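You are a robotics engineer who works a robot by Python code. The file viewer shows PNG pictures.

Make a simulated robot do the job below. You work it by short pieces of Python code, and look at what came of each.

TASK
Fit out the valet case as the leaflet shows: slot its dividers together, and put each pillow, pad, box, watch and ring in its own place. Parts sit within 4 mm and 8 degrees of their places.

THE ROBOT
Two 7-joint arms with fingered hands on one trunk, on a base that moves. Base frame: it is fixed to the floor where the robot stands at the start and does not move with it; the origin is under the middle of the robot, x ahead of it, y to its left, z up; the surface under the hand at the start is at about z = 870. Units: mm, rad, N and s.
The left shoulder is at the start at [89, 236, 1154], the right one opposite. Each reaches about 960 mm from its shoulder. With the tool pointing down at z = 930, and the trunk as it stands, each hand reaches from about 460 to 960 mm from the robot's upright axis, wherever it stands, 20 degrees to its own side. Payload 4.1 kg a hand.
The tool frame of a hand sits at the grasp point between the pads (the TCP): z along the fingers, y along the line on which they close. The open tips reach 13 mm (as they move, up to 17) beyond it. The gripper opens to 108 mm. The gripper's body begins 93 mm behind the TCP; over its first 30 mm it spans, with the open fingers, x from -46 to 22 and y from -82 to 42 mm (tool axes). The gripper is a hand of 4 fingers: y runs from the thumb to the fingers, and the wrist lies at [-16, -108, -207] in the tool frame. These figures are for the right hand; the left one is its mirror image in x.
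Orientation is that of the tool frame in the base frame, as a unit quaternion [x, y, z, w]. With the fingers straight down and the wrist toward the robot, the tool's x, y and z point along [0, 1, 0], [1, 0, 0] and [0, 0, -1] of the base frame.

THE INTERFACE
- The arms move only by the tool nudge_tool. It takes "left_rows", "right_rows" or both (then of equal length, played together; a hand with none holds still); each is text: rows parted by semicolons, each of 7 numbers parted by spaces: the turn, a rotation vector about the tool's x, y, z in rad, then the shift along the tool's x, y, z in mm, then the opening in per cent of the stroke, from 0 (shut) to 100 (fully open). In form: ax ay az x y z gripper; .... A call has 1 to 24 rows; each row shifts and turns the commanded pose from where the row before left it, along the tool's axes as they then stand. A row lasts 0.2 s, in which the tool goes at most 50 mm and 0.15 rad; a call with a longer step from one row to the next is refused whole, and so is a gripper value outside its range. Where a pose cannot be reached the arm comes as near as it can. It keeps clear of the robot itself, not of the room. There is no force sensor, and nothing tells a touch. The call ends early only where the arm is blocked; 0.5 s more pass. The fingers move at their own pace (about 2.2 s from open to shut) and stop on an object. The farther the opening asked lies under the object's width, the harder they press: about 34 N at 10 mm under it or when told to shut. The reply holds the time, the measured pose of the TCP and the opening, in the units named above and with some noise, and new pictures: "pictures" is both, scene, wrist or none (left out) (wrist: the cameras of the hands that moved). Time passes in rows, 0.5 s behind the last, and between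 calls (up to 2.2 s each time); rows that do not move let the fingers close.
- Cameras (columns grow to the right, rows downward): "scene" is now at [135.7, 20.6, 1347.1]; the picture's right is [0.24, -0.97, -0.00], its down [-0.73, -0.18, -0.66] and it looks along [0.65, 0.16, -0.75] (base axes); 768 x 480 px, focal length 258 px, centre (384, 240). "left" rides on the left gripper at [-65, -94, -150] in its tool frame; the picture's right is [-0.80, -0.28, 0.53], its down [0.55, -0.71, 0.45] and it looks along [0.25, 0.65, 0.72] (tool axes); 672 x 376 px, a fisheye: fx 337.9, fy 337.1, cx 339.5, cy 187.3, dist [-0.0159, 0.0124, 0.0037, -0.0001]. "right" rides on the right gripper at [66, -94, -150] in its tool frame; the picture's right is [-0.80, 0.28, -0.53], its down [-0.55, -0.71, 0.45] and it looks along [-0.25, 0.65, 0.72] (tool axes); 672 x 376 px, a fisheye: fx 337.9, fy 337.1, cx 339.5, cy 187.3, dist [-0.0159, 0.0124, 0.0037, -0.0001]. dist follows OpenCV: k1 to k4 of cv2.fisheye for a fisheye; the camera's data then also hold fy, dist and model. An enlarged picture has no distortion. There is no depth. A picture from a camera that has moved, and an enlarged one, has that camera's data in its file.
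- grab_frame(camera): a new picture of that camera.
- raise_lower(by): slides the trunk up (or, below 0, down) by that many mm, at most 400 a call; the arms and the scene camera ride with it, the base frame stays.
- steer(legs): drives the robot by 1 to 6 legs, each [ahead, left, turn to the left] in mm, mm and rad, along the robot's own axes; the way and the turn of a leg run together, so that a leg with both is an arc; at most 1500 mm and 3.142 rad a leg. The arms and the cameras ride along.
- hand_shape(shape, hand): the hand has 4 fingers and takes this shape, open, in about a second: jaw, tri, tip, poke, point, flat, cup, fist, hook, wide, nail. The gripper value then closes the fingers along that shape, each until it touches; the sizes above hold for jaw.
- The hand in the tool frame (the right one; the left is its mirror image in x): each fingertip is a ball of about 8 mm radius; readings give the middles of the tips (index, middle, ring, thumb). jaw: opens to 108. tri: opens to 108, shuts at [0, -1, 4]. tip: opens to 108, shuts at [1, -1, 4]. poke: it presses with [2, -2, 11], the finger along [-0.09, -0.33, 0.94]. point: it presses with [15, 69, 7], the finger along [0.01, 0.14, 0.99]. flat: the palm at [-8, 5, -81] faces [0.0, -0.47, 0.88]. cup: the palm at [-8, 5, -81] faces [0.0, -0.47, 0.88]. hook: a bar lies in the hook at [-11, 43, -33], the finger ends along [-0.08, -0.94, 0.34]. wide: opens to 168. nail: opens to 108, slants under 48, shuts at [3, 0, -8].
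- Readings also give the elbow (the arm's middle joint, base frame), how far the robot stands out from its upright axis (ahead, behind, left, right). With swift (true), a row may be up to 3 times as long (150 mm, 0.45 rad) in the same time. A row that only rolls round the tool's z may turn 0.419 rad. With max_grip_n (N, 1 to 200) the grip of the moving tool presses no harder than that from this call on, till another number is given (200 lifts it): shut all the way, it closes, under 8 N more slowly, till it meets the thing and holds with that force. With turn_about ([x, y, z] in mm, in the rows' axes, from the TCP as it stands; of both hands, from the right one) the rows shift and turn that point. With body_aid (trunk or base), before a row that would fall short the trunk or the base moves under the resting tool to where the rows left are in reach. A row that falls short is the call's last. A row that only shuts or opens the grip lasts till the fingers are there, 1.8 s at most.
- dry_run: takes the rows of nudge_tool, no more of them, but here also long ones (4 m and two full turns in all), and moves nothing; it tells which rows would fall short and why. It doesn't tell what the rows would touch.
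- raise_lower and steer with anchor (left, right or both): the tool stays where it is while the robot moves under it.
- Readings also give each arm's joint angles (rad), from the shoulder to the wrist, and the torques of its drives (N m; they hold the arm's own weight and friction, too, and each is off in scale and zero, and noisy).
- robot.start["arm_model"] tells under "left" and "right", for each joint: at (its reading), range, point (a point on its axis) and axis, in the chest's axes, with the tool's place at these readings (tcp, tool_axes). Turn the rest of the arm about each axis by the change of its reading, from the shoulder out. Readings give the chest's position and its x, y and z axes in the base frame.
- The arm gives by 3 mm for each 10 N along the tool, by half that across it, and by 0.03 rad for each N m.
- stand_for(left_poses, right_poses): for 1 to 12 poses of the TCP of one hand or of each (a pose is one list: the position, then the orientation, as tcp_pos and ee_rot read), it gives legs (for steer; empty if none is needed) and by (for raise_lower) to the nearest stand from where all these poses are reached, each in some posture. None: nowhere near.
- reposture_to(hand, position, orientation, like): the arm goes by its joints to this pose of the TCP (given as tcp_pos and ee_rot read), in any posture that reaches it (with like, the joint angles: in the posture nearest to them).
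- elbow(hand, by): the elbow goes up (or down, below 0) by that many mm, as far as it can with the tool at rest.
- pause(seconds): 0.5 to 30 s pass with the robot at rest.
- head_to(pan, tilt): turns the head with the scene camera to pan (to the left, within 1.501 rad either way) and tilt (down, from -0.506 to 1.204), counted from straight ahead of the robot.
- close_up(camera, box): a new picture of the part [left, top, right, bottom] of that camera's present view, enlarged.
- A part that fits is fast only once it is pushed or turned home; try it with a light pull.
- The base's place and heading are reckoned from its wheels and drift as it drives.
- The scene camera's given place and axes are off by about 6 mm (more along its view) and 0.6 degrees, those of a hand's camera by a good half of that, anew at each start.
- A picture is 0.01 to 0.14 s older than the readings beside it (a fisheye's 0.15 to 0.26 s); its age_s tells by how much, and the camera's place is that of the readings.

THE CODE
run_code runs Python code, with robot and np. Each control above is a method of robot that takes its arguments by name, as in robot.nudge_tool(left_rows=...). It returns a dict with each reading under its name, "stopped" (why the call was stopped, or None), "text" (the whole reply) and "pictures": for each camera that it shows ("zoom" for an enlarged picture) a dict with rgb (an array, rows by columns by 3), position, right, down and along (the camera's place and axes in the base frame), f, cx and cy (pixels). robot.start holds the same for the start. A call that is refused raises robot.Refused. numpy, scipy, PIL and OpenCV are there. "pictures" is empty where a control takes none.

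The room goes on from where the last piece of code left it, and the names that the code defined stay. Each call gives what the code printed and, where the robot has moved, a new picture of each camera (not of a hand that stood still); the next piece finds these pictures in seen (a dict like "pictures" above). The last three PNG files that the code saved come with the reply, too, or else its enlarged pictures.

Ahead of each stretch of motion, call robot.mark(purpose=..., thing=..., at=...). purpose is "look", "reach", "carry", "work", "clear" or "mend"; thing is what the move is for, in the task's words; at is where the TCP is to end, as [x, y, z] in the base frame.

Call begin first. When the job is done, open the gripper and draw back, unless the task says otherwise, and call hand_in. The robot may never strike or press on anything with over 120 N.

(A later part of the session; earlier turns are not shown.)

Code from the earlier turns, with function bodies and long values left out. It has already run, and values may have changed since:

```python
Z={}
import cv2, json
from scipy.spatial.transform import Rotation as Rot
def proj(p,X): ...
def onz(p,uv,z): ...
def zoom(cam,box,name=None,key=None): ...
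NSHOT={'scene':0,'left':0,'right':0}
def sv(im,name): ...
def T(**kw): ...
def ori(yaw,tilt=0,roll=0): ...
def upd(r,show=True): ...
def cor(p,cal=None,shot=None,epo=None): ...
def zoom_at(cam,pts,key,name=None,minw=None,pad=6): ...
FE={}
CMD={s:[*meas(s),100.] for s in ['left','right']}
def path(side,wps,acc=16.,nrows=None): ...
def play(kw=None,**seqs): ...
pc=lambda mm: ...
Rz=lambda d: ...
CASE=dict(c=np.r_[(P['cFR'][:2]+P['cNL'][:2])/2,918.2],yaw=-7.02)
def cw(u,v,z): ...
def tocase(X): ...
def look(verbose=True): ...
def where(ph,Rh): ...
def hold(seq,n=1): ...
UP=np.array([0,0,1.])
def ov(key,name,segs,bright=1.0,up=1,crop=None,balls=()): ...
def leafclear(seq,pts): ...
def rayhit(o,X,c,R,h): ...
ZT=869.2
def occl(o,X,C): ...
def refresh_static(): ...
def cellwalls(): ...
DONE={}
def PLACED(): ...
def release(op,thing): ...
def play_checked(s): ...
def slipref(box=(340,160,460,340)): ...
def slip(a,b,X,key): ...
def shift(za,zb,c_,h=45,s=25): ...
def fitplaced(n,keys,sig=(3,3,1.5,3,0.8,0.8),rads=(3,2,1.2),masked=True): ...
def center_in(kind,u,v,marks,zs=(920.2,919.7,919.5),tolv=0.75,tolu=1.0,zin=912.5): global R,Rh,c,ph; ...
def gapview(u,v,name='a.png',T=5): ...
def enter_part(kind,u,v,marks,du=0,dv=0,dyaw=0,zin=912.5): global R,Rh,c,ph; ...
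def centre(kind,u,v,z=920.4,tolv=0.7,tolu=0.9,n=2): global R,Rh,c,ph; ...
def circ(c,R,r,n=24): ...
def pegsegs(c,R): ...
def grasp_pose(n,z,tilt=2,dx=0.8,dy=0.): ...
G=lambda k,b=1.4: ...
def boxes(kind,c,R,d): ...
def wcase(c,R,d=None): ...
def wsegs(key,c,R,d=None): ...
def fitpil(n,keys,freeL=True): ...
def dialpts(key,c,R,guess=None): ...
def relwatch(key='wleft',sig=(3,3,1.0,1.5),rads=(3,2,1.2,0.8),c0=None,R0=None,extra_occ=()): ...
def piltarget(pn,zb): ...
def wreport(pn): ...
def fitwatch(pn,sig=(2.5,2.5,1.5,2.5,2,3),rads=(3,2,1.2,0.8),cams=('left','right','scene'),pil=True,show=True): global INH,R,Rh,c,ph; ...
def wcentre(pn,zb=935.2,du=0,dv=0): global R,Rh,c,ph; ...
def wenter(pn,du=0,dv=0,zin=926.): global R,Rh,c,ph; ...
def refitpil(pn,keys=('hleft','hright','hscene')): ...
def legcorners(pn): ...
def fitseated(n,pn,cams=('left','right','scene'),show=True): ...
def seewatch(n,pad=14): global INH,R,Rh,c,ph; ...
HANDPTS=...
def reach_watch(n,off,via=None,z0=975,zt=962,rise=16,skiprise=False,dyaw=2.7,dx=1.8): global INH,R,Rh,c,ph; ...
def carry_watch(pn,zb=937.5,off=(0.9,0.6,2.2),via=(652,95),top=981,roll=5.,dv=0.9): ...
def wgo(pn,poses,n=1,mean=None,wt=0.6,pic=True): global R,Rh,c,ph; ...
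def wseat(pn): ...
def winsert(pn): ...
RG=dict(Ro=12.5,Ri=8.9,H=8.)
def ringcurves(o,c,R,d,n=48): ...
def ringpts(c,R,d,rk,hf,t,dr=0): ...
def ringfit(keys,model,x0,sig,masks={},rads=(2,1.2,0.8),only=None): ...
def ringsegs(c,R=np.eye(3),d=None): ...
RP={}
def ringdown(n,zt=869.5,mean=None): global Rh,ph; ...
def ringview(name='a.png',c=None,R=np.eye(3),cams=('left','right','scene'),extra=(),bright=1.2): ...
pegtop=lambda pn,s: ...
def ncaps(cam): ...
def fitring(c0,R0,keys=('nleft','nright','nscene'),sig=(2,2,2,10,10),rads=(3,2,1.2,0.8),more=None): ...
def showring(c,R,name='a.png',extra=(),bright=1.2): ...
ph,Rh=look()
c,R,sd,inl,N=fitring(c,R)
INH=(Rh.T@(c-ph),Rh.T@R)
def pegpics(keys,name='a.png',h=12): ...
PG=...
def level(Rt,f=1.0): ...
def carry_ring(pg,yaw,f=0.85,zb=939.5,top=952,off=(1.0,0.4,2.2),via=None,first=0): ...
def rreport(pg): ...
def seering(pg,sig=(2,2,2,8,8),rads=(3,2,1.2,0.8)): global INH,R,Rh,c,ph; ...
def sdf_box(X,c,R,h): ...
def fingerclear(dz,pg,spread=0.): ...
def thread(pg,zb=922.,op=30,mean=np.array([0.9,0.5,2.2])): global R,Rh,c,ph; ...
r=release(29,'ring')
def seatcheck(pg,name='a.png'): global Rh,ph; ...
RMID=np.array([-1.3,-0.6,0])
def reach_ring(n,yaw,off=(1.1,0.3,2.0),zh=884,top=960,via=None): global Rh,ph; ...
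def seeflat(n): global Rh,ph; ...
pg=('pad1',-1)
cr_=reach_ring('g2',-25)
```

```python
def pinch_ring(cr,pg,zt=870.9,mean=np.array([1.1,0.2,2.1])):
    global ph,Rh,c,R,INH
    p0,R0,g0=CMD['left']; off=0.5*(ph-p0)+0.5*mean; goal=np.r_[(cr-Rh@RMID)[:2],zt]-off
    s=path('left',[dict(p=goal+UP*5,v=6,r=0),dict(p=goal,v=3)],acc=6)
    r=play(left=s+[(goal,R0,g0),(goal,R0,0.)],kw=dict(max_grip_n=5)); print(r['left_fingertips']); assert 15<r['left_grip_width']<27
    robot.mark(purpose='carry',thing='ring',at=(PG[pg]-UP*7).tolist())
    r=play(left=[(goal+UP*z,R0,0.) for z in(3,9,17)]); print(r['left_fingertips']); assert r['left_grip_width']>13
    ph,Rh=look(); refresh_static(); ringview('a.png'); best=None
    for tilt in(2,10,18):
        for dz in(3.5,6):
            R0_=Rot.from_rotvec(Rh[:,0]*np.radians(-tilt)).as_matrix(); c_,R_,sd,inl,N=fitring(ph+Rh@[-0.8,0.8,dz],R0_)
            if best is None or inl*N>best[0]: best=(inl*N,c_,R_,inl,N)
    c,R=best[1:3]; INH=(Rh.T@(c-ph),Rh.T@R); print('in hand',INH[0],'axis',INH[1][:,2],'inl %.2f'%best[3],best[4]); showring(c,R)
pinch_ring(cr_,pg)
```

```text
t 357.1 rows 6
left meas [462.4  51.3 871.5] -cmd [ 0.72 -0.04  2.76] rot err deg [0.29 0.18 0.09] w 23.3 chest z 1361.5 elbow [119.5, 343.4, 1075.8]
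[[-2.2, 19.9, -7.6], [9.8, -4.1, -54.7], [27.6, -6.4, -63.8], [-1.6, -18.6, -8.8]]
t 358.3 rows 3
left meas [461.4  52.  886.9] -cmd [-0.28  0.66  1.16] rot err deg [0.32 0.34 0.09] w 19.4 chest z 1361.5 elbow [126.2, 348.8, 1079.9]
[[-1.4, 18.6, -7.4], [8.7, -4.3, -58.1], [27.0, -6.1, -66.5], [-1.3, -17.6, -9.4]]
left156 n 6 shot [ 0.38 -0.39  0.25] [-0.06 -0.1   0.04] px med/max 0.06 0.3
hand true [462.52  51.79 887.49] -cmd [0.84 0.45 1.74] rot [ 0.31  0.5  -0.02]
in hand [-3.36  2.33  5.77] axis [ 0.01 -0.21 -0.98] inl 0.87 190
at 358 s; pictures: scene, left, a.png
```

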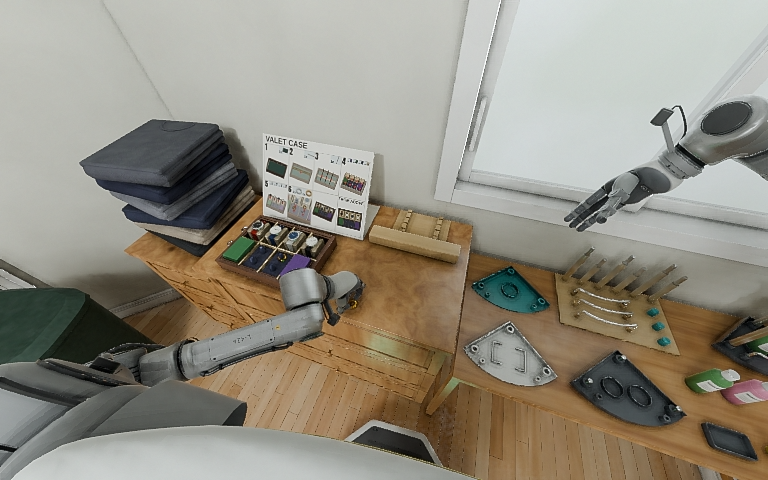

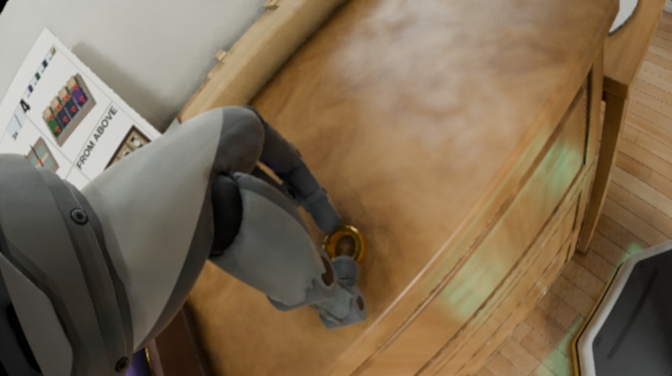

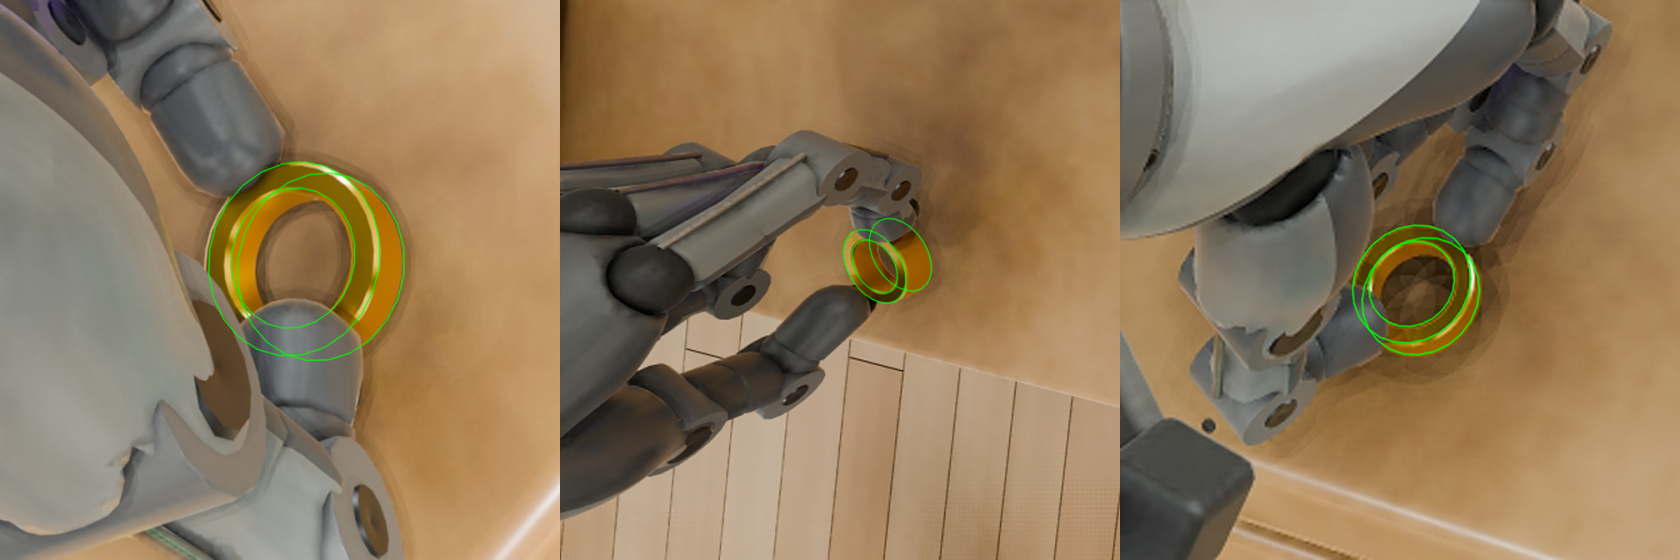

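```python
def settled():
    global ph,Rh,c,R,INH
    i0=INH[0].copy(); a0=INH[1][:,2].copy(); r=upd(robot.pause(seconds=0.8),False); ph,Rh=look(False); refresh_static(); c,R=where(ph,Rh); ringview('a.png')
    c,R,sd,inl,N=fitring(c,R); INH=(Rh.T@(c-ph),Rh.T@R); print('w',r['left_grip_width'],'moved',INH[0]-i0,np.degrees(INH[1][:,2]-a0),'inl %.2f'%inl); showring(c,R)
    return np.linalg.norm(INH[0]-i0)<1.5 and np.linalg.norm(INH[1][:,2]-a0)<0.07 and inl>0.75
ok=settled(); print(ok)
if ok:
    play_checked(carry_ring(pg,-48,via=np.array([18,12.])))
    o=seering(pg)
    for zb in(924,922): print(zb,fingerclear(c[2]-zb,pg),fingerclear(c[2]-zb,pg,6))
```

```text
w 19.4 moved [-0.11 -0.15 -0.53] [-0.38 -0.61  0.13] inl 0.85
True
18 leaflet 175
t 363.4 rows 19
left meas [515.7 390.6 944.7] -cmd [0.46 1.78 1.84] rot err deg [0.35 0.06 0.28] w 18.1 chest z 1359.7 elbow [160.2, 463.1, 1295.7]
[[-1.6, 18.1, -8.0], [8.7, -4.3, -58.1], [27.0, -6.1, -66.5], [-0.9, -16.1, -9.3]]
left158 n 23 shot [-1.16 -0.19  0.81] [0.05 0.04 0.03] px med/max 0.09 3.1
hand true [516.61 389.55 944.84] -cmd [1.37 0.73 1.99] rot [0.35 0.11 0.37]
sd [0.1  0.12 0.11 0.43 0.57] inl 0.95 172 axis in hand [-0.02 -0.22 -0.97]
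ring underside vs peg top (u,v,z) [-0.03  0.73  4.55] axis lean deg (u,v) [-1.86  0.18] in hand [-3.45  1.62  4.96]
924 {'walls': (11.8, 4), 'pad1': (11.2, 3), ('pad1', 1): (9.1, 4)} {'walls': (8.8, 4), 'pad1': (10.1, 3), ('pad1', 1): (9.7, 3)}
922 {'walls': (10.2, 4), 'pad1': (9.2, 3), ('pad1', 1): (9.0, 4)} {'walls': (7.0, 4), 'pad1': (8.1, 3), ('pad1', 1): (9.7, 3)}
at 363 s; pictures: scene, left, a.png
```

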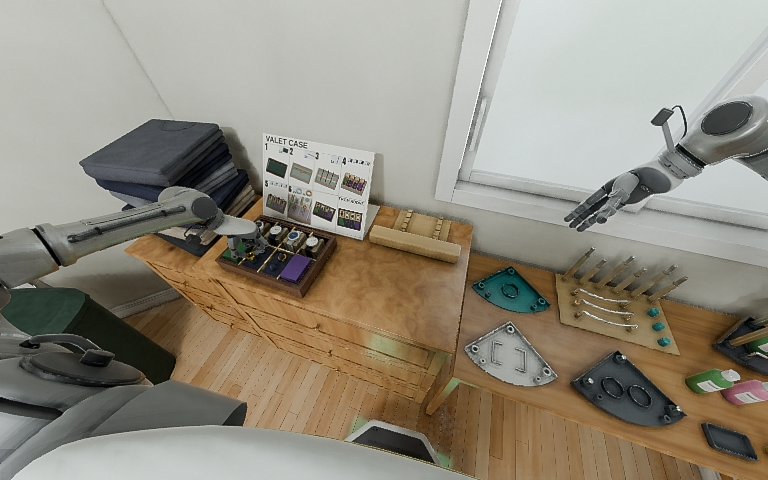

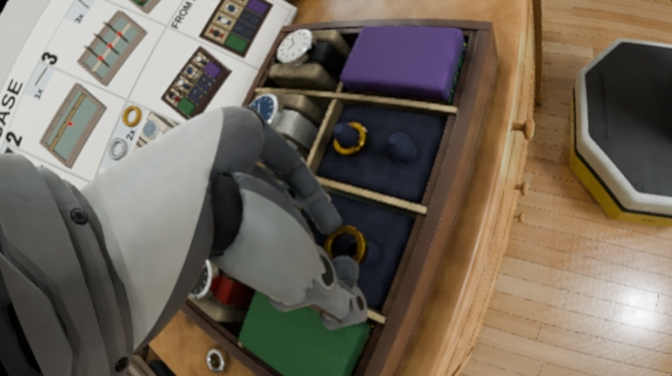

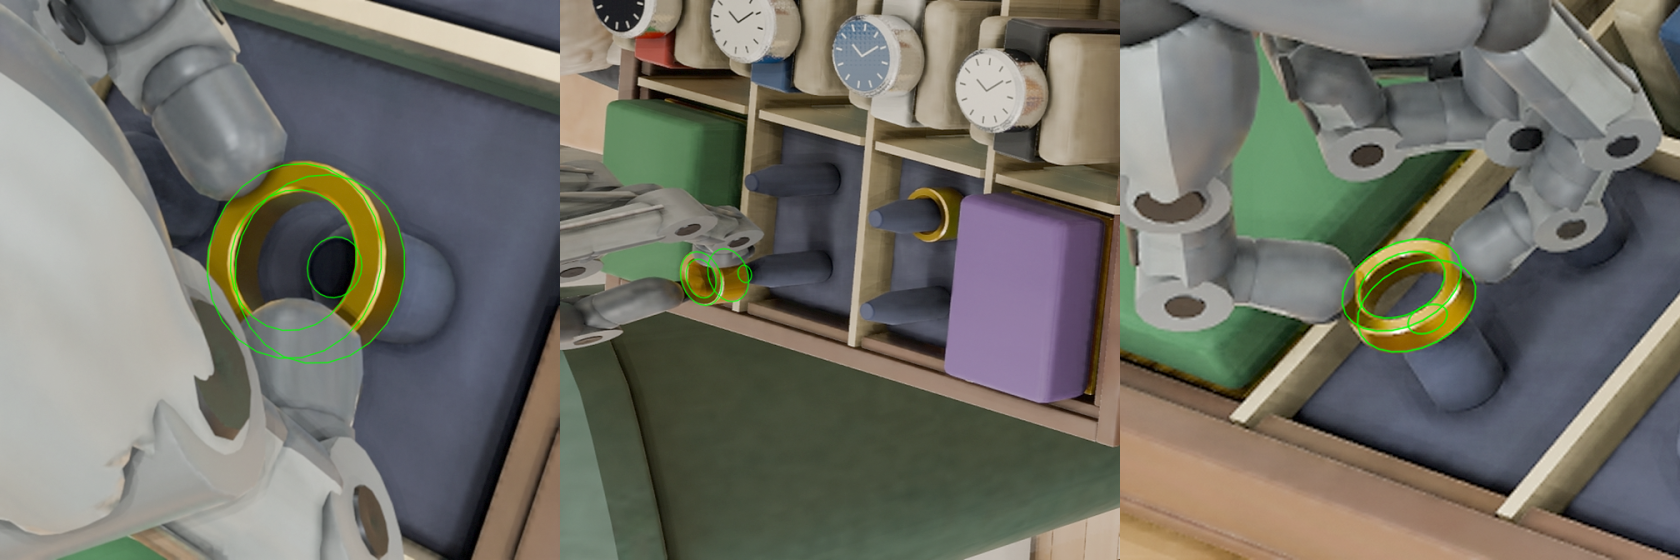

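```python
o=thread(pg,zb=920.5)
assert np.hypot(*o[:2])<2 and o[2]<-12.5
r=release(29,'ring'); seatcheck(pg,'b.png')
sr=[np.array([592,541,ZT]),np.array([664,535,ZT])]
zoom_at('scene',[p_+[a,b,0] for p_ in sr for a in(-20,20) for b in(-20,20)],'ss',minw=(48,36)); zoom_at('left',[sr[0]+[a,b,0] for a in(-25,25) for b in(-25,25)],'sl',minw=(62,62))
sv(np.hstack([cv2.resize(ov('ss',None,ringsegs(sr[0])+ringsegs(sr[1]),1.2),None,fx=1.4,fy=1.4),ov('sl',None,ringsegs(sr[0]),1.2)]),'c.png')
```

```text
t 365.1 rows 6
left meas [516.9 389.7 924.9] -cmd [1.49 1.49 1.3 ] rot err deg [0.31 0.17 0.29] w 17.7 chest z 1359.7 elbow [163.0, 460.2, 1281.4]
left159 n 22 shot [-0.4  -0.14  0.94] [ 0.03 -0.03  0.08] px med/max 0.11 11.3
hand true [517.13 389.38 925.21] -cmd [1.71 1.17 1.61] rot [0.34 0.14 0.32]
ring underside vs peg top (u,v,z) [  0.5    0.62 -15.08] axis lean deg (u,v) [-1.83  0.19] in hand [-3.45  1.62  4.96]
t 366.2 rows 1
left meas [517.  389.8 925.1] -cmd [1.59 1.59 1.5 ] rot err deg [0.31 0.17 0.29] w 30.2 chest z 1359.7 elbow [163.0, 460.2, 1281.4]
ring underside vs pad top at peg [ 0.52 -0.1   0.17] lean [-0.47 -0.74] sd [0.13 0.15 0.14 0.95 0.84] inl 0.93 154
at 366 s; pictures: scene, left, a.png, b.png, c.png
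```

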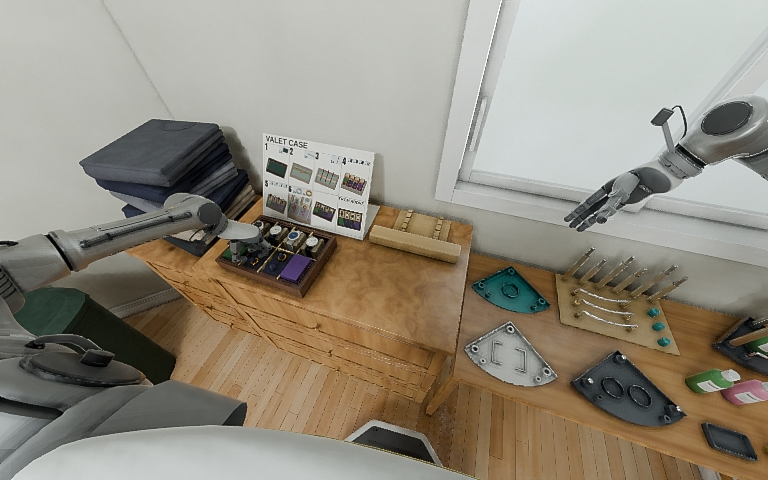

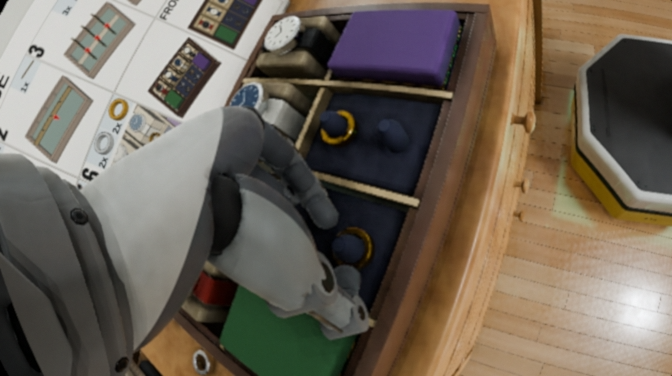

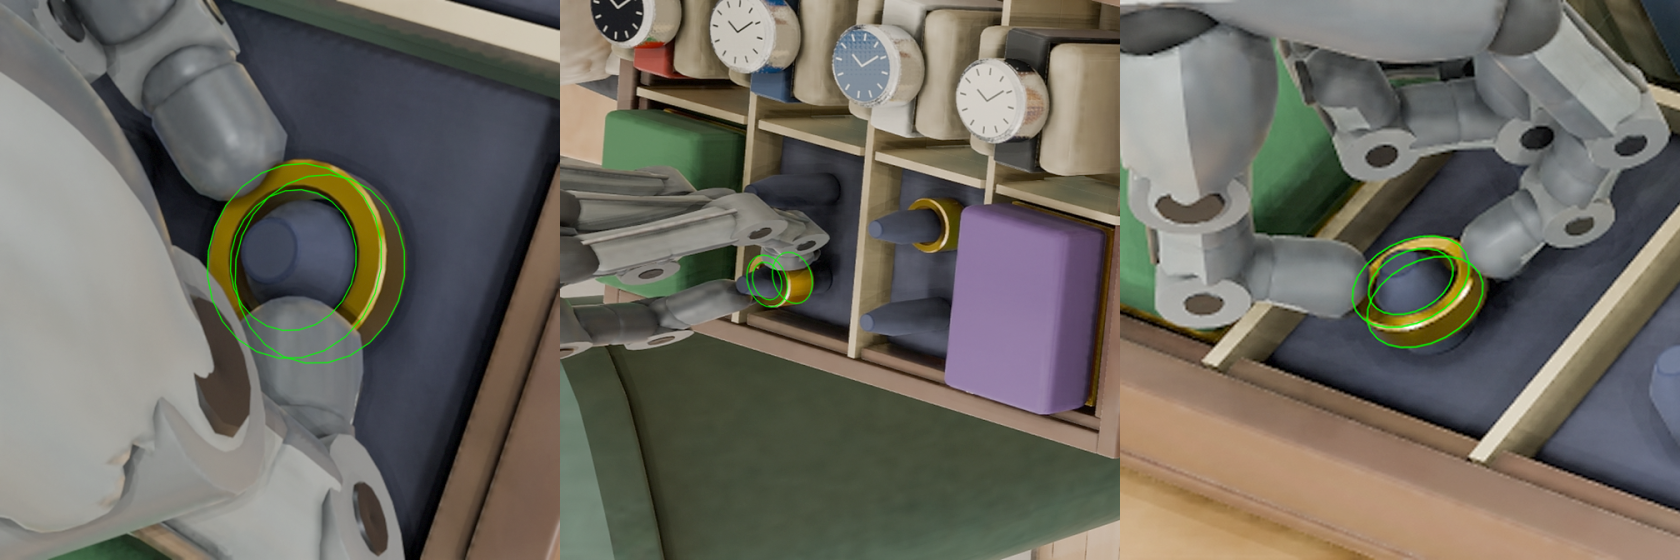

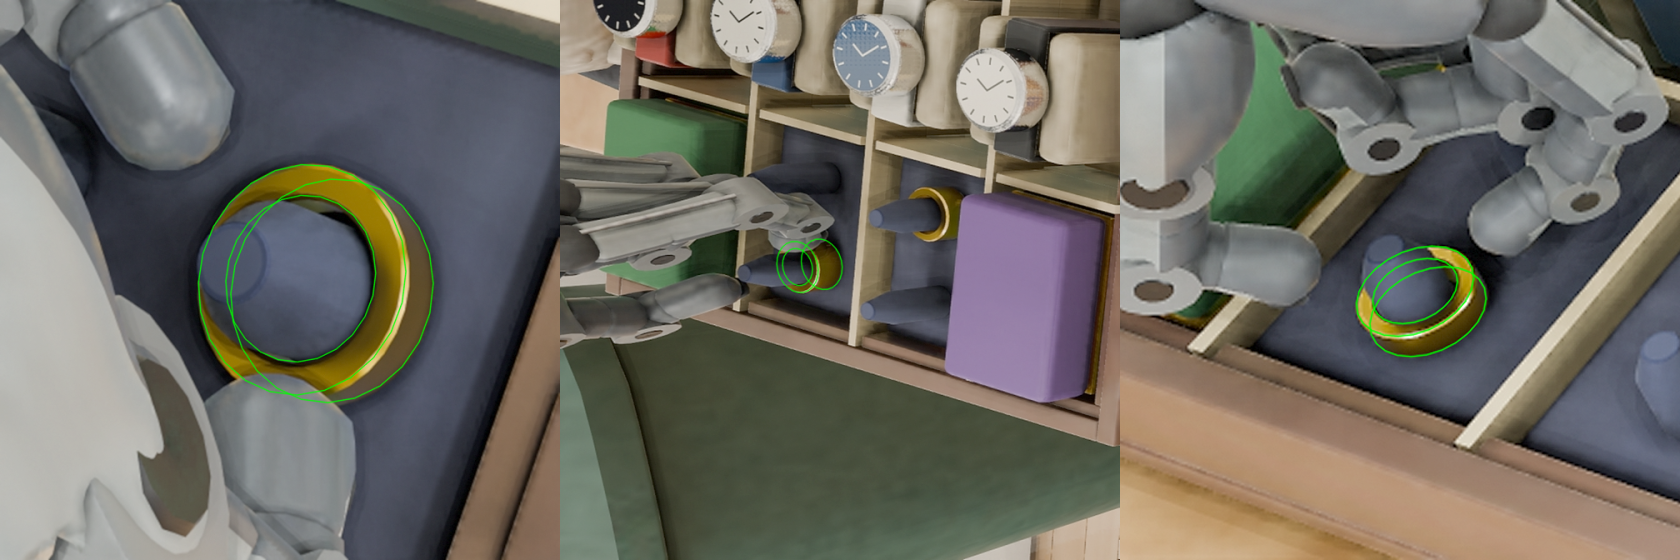

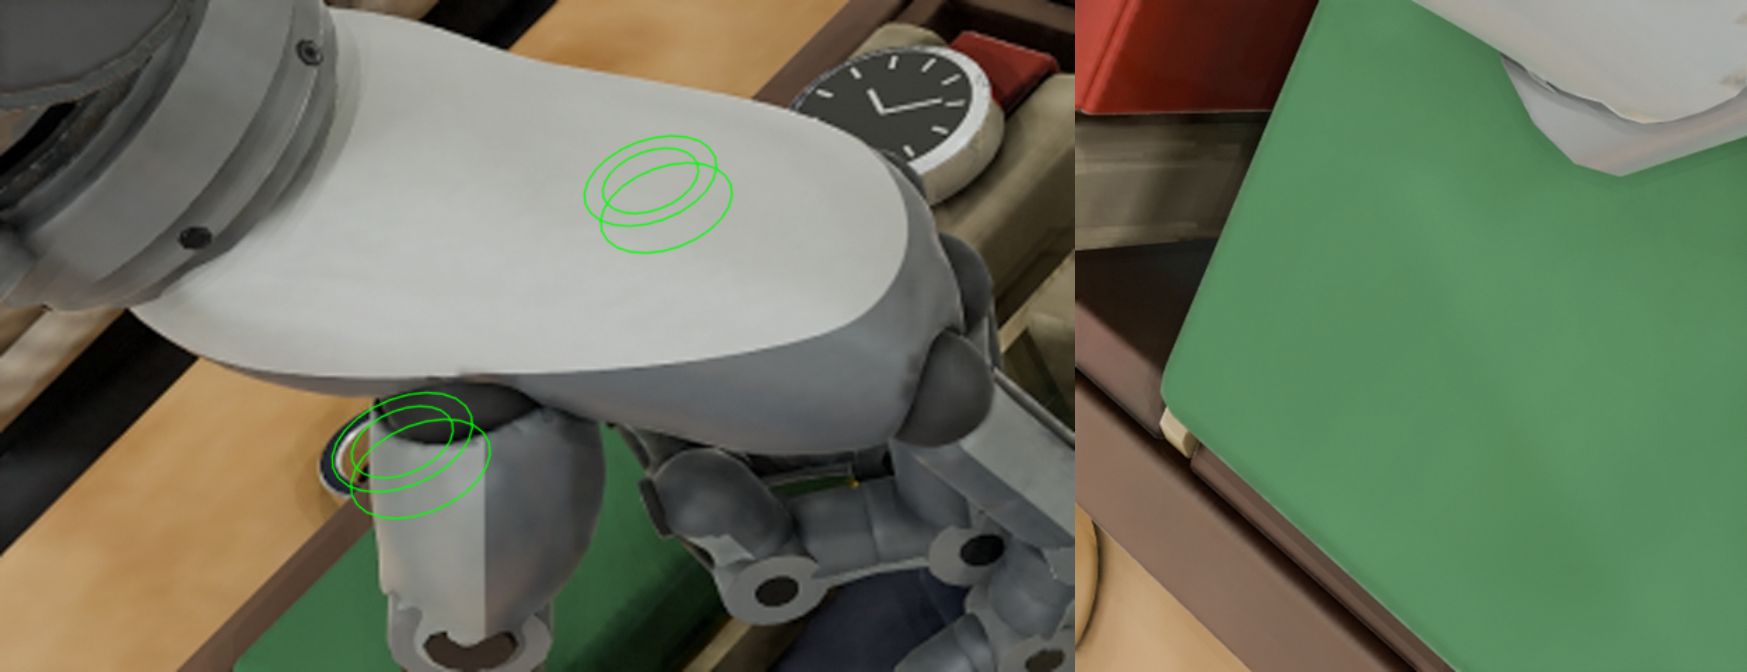

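```python
g=robot.grab_frame(camera='left')['pictures']['left']; g['cam']='left'; g['shot']='left%d'%NSHOT['left']
print('left sees ring at',onz(cor(g),(201,362),877))
zoom('left',[165,320,240,376],None,'sl')
for k in('s2','0scene','sA','sB','caseS','pile','pile2','sC6','sD'):
    q=cor(Z[k]); print(k,Z[k]['cam'],Z[k]['shot'],Z[k]['rgb'].shape,round(q['f']),proj(q,np.array(sr)).round(0).tolist())
print([onz(cor(Z['s2']),uv,877) for uv in[(508,450),(592,365)]])
sv(np.hstack([cv2.resize(G('sl',1.2),None,fx=480/Z['sl']['rgb'].shape[0],fy=480/Z['sl']['rgb'].shape[0]),ov('s2',None,ringsegs(sr[0])+ringsegs(sr[1]),1.2,up=3,crop=(440,320,680,480))]),'a.png')
```

```text
left sees ring at [662.16 533.13 877.  ]
s2 scene scene123 (480, 768, 3) 1551 [[520.0, 456.0], [599.0, 372.0]]
0scene scene scene0 (480, 768, 3) 258 [[246.0, 202.0], [261.0, 187.0]]
sA scene scene42 (480, 768, 3) 1306 [[-327.0, 99.0], [-252.0, 27.0]]
sB scene scene42 (480, 768, 3) 1128 [[-514.0, 20.0], [-449.0, -42.0]]
caseS scene scene0 (480, 768, 3) 1079 [[142.0, 196.0], [206.0, 134.0]]
pile scene scene0 (480, 768, 3) 591 [[523.0, 416.0], [559.0, 382.0]]
pile2 scene scene36 (480, 768, 3) 800 [[577.0, 432.0], [617.0, 388.0]]
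sC6 scene scene11 (480, 768, 3) 1379 [[136.0, 180.0], [207.0, 106.0]]
sD scene scene10 (480, 768, 3) 1772 [[-945.0, 475.0], [-855.0, 379.0]]
[array([589.41, 543.15, 877.  ]), array([662.53, 535.25, 877.  ])]
at 366 s; pictures: a.png
```

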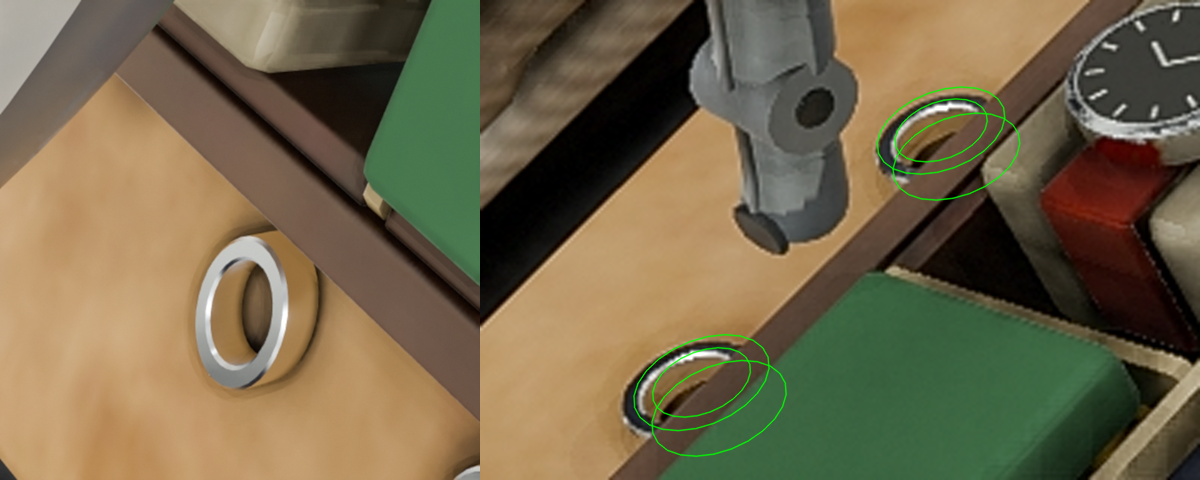

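```python
for z in(1150,1184,1220): print(z,[onz(cor(Z['s2']),uv,z).round(0).tolist() for uv in[(72,95),(150,10),(130,70),(420,188)]])
print('hand then: TCP (631.5,446.6,977.7), wrist',np.array([631.5,446.6,977.7])+ori(-5,1)@[16,-108,-207])
zoom('scene',[60,100,290,290],None,'pile3')
segs=[]
for y in(640,665,690):
    for z in(870,1000,1100): segs.append((np.array([480,y,z]),np.array([850,y,z])))
a=ov('pile3',None,[],1.2); print(Z['pile3']['rgb'].shape,Z['pile']['rgb'].shape,Z['lpile']['rgb'].shape,Z['pile2']['rgb'].shape)
sv(np.hstack([G('pile',1.2),G('pile2',1.2)]),'a.png'); sv(G('lpile',1.2),'b.png'); sv(a,'c.png')
for k in('pile','pile2','lpile','pile3'): print(k,cor(Z[k])['position'].round(0))
```

```text
1150 [[551.0, 598.0, 1150.0], [615.0, 615.0, 1150.0], [572.0, 587.0, 1150.0], [531.0, 404.0, 1150.0]]
1184 [[517.0, 539.0, 1184.0], [576.0, 554.0, 1184.0], [537.0, 529.0, 1184.0], [499.0, 360.0, 1184.0]]
1220 [[482.0, 476.0, 1220.0], [535.0, 490.0, 1220.0], [500.0, 467.0, 1220.0], [465.0, 315.0, 1220.0]]
hand then: TCP (631.5,446.6,977.7), wrist [ 521.72  472.27 1182.78]
(480, 768, 3) (480, 768, 3) (672, 672, 3) (480, 768, 3)
pile [ 132.   21. 1351.]
pile2 [ 142. -131. 1569.]
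lpile [ 485.  271. 1322.]
pile3 [ 140. -128. 1569.]
at 366 s; pictures: a.png, b.png, c.png
```

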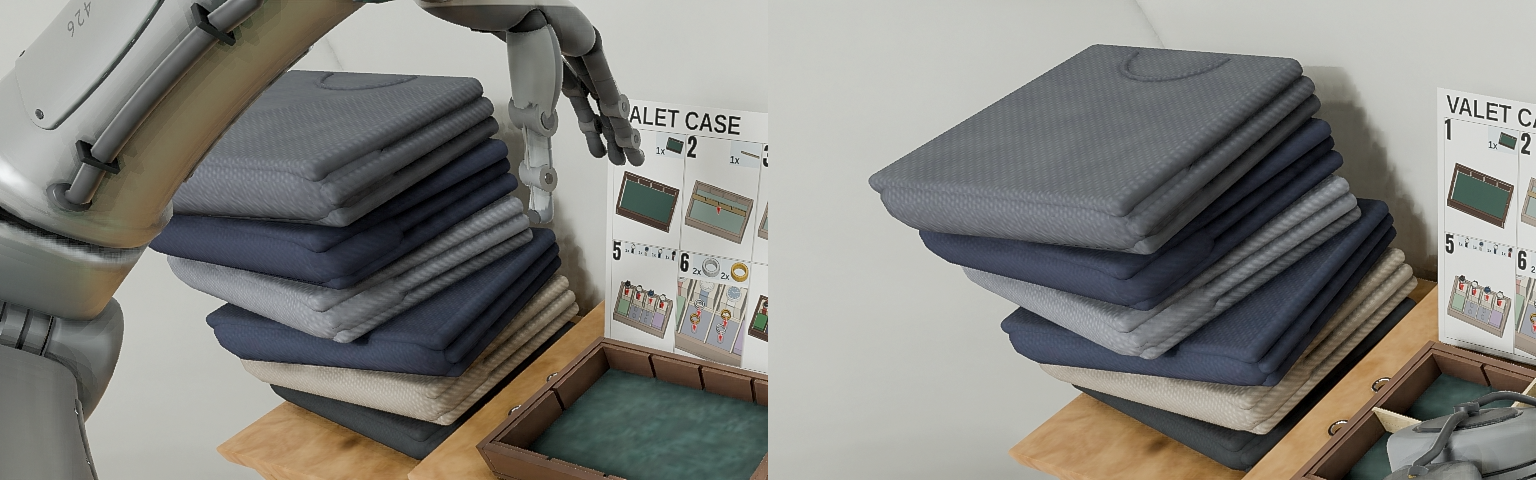

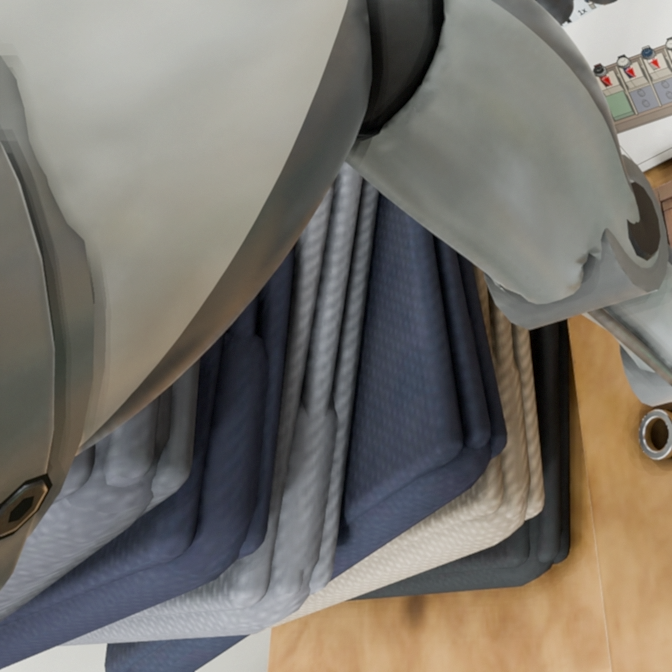

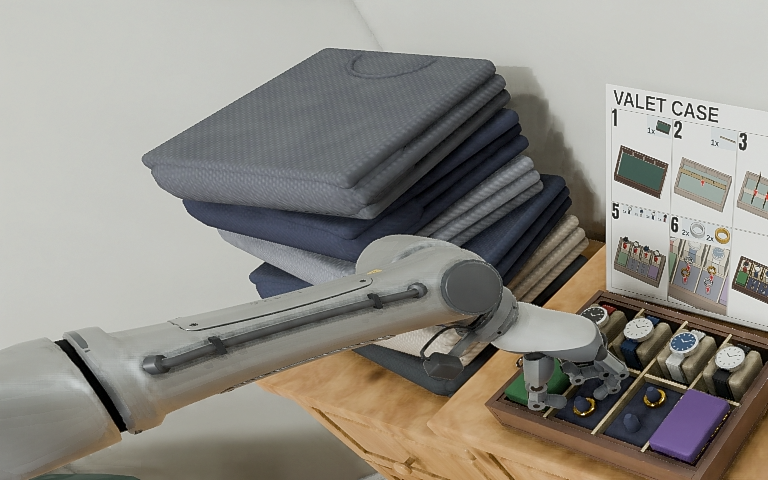

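```python
for nm,a in(('top near',dict(pile=(322,182),pile2=(354,200))),('top far',dict(pile=(478,82),pile2=(530,62))),('navy2 near',dict(pile=(322,245),pile2=(362,272))),('navy2 far',dict(pile=(505,143),pile2=(560,123))),('lgrey near',dict(pile=(335,300),pile2=(360,325))),('lgrey far',dict(pile=(520,200),pile2=(578,180))),('navy4 near',dict(pile=(447,350),pile2=(494,358),lpile=(460,450))),('navy4 far',dict(pile=(553,232),pile2=(619,203))),('beige near',dict(pile=(440,400),pile2=(480,412),lpile=(500,510)))):
    X,e=T(**a); print(nm,X.round(0),e)
```

```text
top near [ 665.  731. 1102.] [1.9, 1.9]
top far [ 918.  697. 1135.] [0.9, 0.9]
navy2 near [ 602.  696. 1064.] [1.1, 1.1]
navy2 far [ 894.  671. 1073.] [0.6, 0.6]
lgrey near [ 569.  692. 1021.] [5.0, 5.0]
lgrey far [ 872.  664. 1008.] [0.7, 0.7]
navy4 near [618. 634. 937.] [3.3, 4.4, 5.0]
navy4 far [924. 671. 940.] [1.1, 1.1]
beige near [593. 669. 870.] [5.1, 1.7, 4.0]
at 366 s; pictures: none, as the robot has not moved
```

```python
RP['s1']=np.array([589.3,541.8,869.0]); RP['s2']=np.array([662.3,533.8,869.0])
zoom('left',[215,335,290,376],None,'sl'); 
pg=('pad2',-1)
cr_=reach_ring('s1',-3,off=(1.0,0.8,2.0),top=962,zh=885)
```

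```text
13 leaflet 87
t 369.9 rows 14
left meas [589.3 542.7 884.4] -cmd [0.33 0.43 1.4 ] rot err deg [0.09 0.24 0.08] w 34.8 chest z 1359.2 elbow [190.1, 435.2, 1230.6]
[[-1.3, 25.1, -7.2], [10.0, -4.5, -50.9], [27.5, -6.5, -60.7], [0.7, -25.8, -9.1]]
left161 n 0 shot [0. 0. 0.] [0. 0. 0.] px med/max None None
hand true [589.5  542.69 885.94] -cmd [0.53 0.43 2.94] rot [0.01 0.2  0.27]
ring by the hand camera [590.59 541.91 869.07] [1.29 0.11 0.07] [0.2  0.15 0.28 0.1  0.1 ] inl 0.99 82 in tool [-0.73  1.18 16.86]
at 370 s; pictures: scene, left, a.png
```

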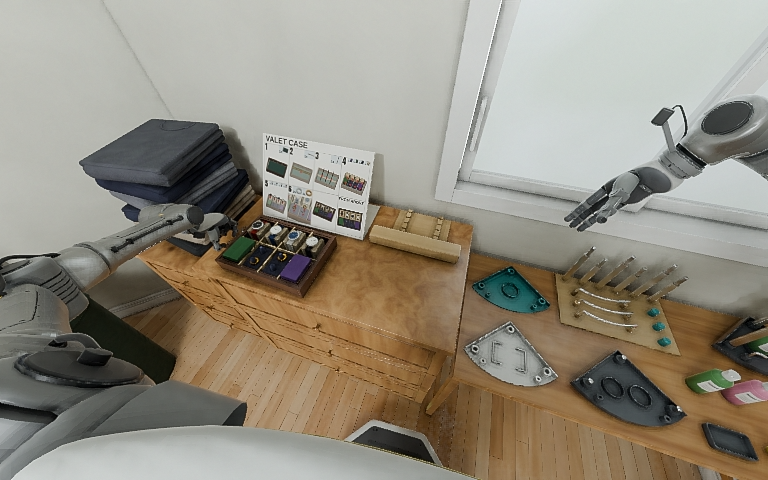

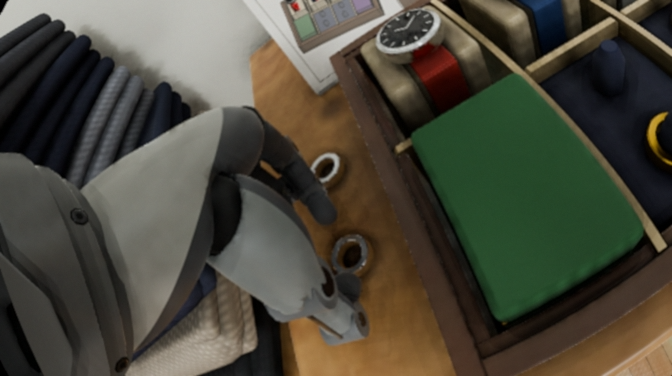

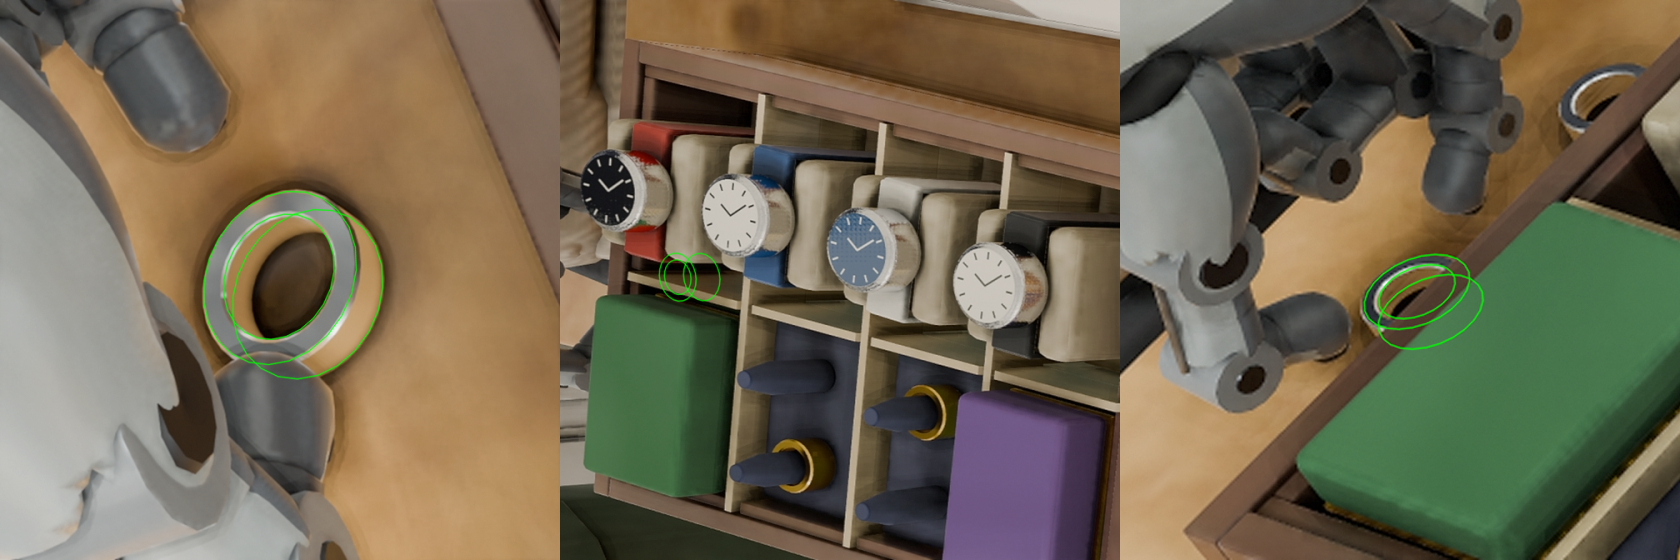

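```python
def fitring(c0,R0,keys=('nleft','nright','nscene'),sig=(2,2,2,10,10),rads=(3,2,1.2,0.8),more=None):
    OB=[b for b in cellwalls()+PLACED()+sum([wcase(c_,R_) for k,c_,R_ in DONE.values() if k=='watch'],[]) if sdf_box(c0[None,:],*b[:3])[0]>1.5]+[(cw(0,147.6,894),Rz(CASE['yaw']),np.array([110,7.6,25]),0)]
    def mk(k):
        o=cor(Z[k])['position']; C=ncaps(Z[k]['cam'])+list(more or [])
        def f(X):
            m=occl(o,X,C)
            for c_,R_,h,_ in OB: m|=rayhit(o,X,c_,R_,h+0.3)
            return m
        return f
    masks={k:mk(k) for k in keys}
    mdl=lambda x:(c0+x[:3],Rot.from_rotvec(np.radians([x[3],x[4],0])).as_matrix()@R0,RG)
    x,sd,inl,N=ringfit(list(keys),mdl,np.zeros(5),sig,masks,rads=rads); c_,R_,_=mdl(x); return c_,R_,sd,inl,N
zoom_at('left',[RP['s2']+[a,b,0] for a in(-22,22) for b in(-22,22)],'sl',minw=(62,62))
c2,_,sd,inl,N=fitring(RP['s2'],np.eye(3),keys=('sl',),sig=(3,3,0.1,0.1,0.1)); print('other ring',c2,sd,inl,N); ov('sl','b.png',ringsegs(c2),1.2)
pinch_ring(cr_,pg,mean=np.array([0.8,0.7,2.1]))
```

```text
other ring [663.28 533.51 869.01] [0.15 0.14 0.1  0.1  0.14] 1.0 64
t 372.3 rows 6
left meas [591.4 543.3 869.8] -cmd [0.82 0.69 1.42] rot err deg [0.09 0.24 0.08] w 22.1 chest z 1359.2 elbow [196.5, 427.1, 1217.5]
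[[-1.7, 18.6, -8.2], [8.7, -4.4, -54.2], [27.9, -6.7, -63.2], [-1.2, -18.2, -8.8]]
t 373.3 rows 3
left meas [590.8 543.3 886.7] -cmd [0.22 0.69 1.32] rot err deg [0.09 0.24 0.08] w 19.8 chest z 1360.8 elbow [187.9, 433.5, 1228.7]
[[-2.5, 17.3, -7.5], [9.3, -2.8, -62.1], [27.0, -5.2, -68.4], [-0.9, -16.9, -8.8]]
left163 n 0 shot [0. 0. 0.] [0. 0. 0.] px med/max None None
hand true [591.46 543.33 888.24] -cmd [0.88 0.72 2.86] rot [0.09 0.25 0.28]
in hand [-0.22  2.    5.2 ] axis [-0.07 -0.23 -0.97] inl 0.99 105
at 373 s; pictures: scene, left, b.png, a.png
```

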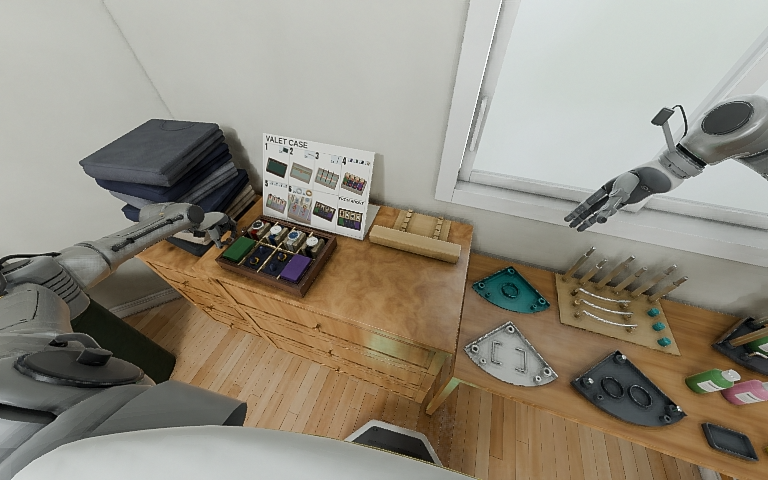

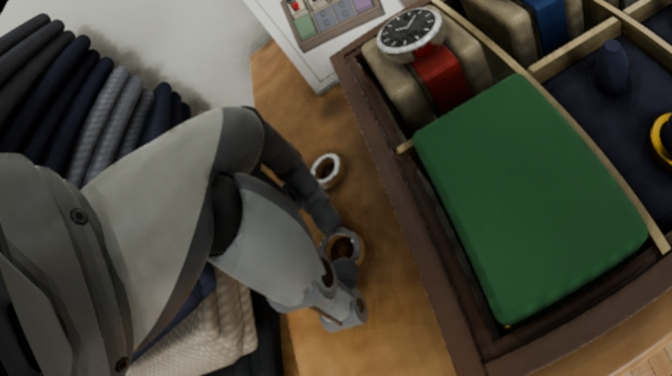

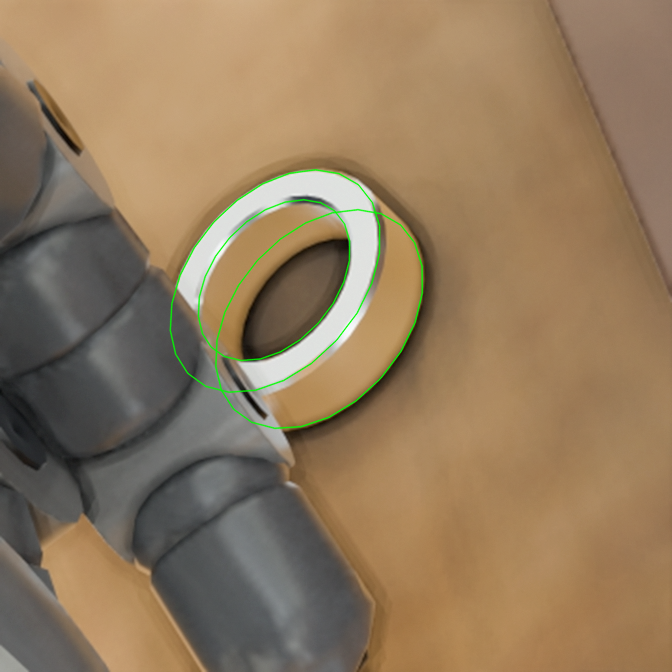

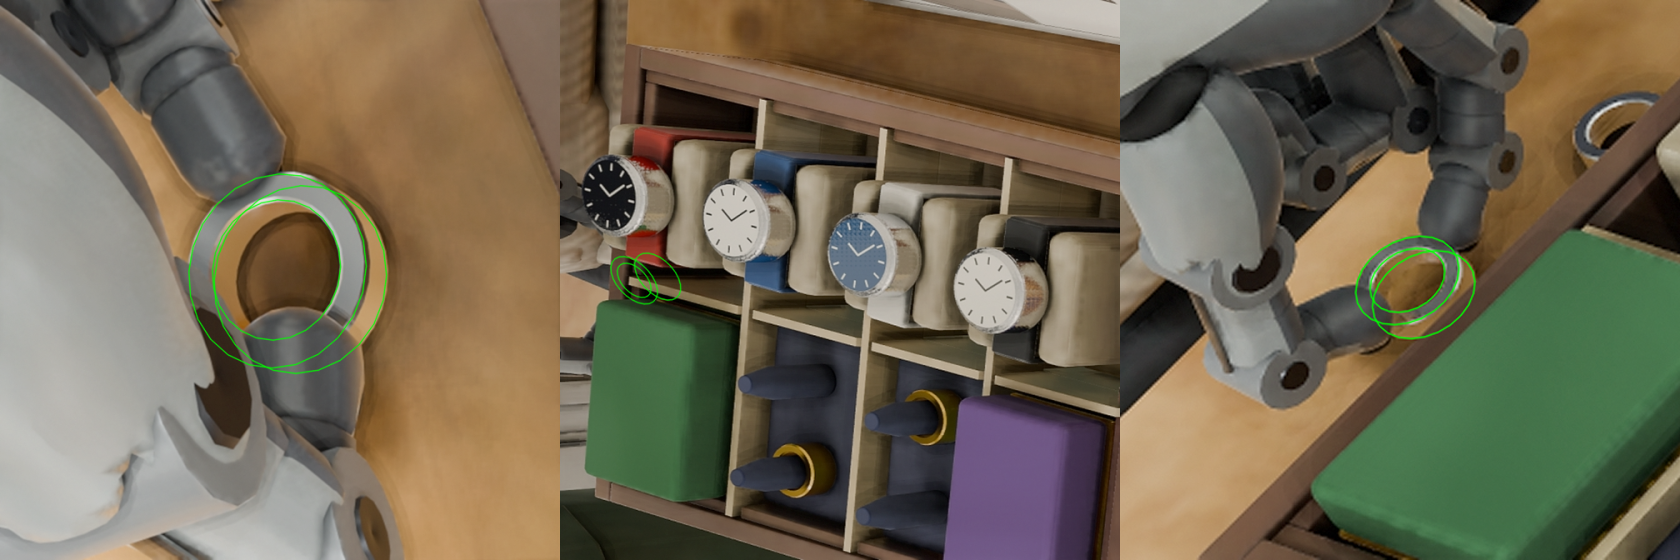

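```python
RP['s2']=c2.copy()
def bestyaw(pg,yaws=(-38,-42,-46,-50,-54,-58),zb=921.5):
    global ph,Rh
    keep=ph,Rh; res={}
    for yw in yaws:
        Rh=level(ori(yw),0.85); ph=np.r_[PG[pg][:2],zb]-Rh@INH[0]
        d={**fingerclear(0,pg),}; d2=fingerclear(0,pg,6); res[yw]=min([v[0] for v in list(d.values())+list(d2.values())]+[12])
    ph,Rh=keep; print(res); return max(res,key=lambda k:res[k]+0.02*k)
yw=bestyaw(pg); print(yw)
play_checked(carry_ring(pg,yw,off=(1.2,0.6,2.1)))
o=seering(pg)
for zb in(923,921): print(zb,fingerclear(c[2]-zb,pg),fingerclear(c[2]-zb,pg,6))
```

```text
{-38: 6.0, -42: 4.7, -46: 2.3, -50: 0.1, -54: -1.9, -58: -3.6}
-38
15 leaflet 91
t 376.5 rows 16
left meas [504.2 315.1 945.3] -cmd [0.96 1.11 2.43] rot err deg [0.03 0.33 0.16] w 19.8 chest z 1358.3 elbow [157.9, 463.3, 1295.7]
[[-2.5, 17.3, -7.5], [9.3, -2.8, -62.1], [27.0, -5.2, -68.4], [-0.9, -16.9, -8.8]]
left164 n 18 shot [-0.59 -2.3  -2.38] [-0.08  0.16 -0.13] px med/max 0.13 1.7
hand true [504.86 313.57 949.29] -cmd [ 1.62 -0.42  6.42] rot [0.13 0.24 0.25]
sd [0.12 0.15 0.16 0.6  0.84] inl 0.69 165 axis in hand [-0.1  -0.27 -0.96]
ring underside vs peg top (u,v,z) [ 0.49 -1.37  8.41] axis lean deg (u,v) [-4.44  0.3 ] in hand [-0.58  2.25  5.48]
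923 {'walls': (10.5, 4), 'purple': (10.1, 4), 'pad2': (10.5, 3), ('pad2', 1): (6.4, 4)} {'walls': (7.9, 4), 'purple': (6.9, 4), 'pad2': (9.2, 3), ('pad2', 1): (6.7, 4)}
921 {'walls': (8.9, 4), 'purple': (9.6, 4), 'pad2': (8.5, 3), ('pad2', 1): (6.2, 4)} {'walls': (6.2, 4), 'purple': (6.4, 4), 'pad2': (7.2, 3), ('pad2', 1): (6.7, 4)}
at 377 s; pictures: scene, left, a.png
```

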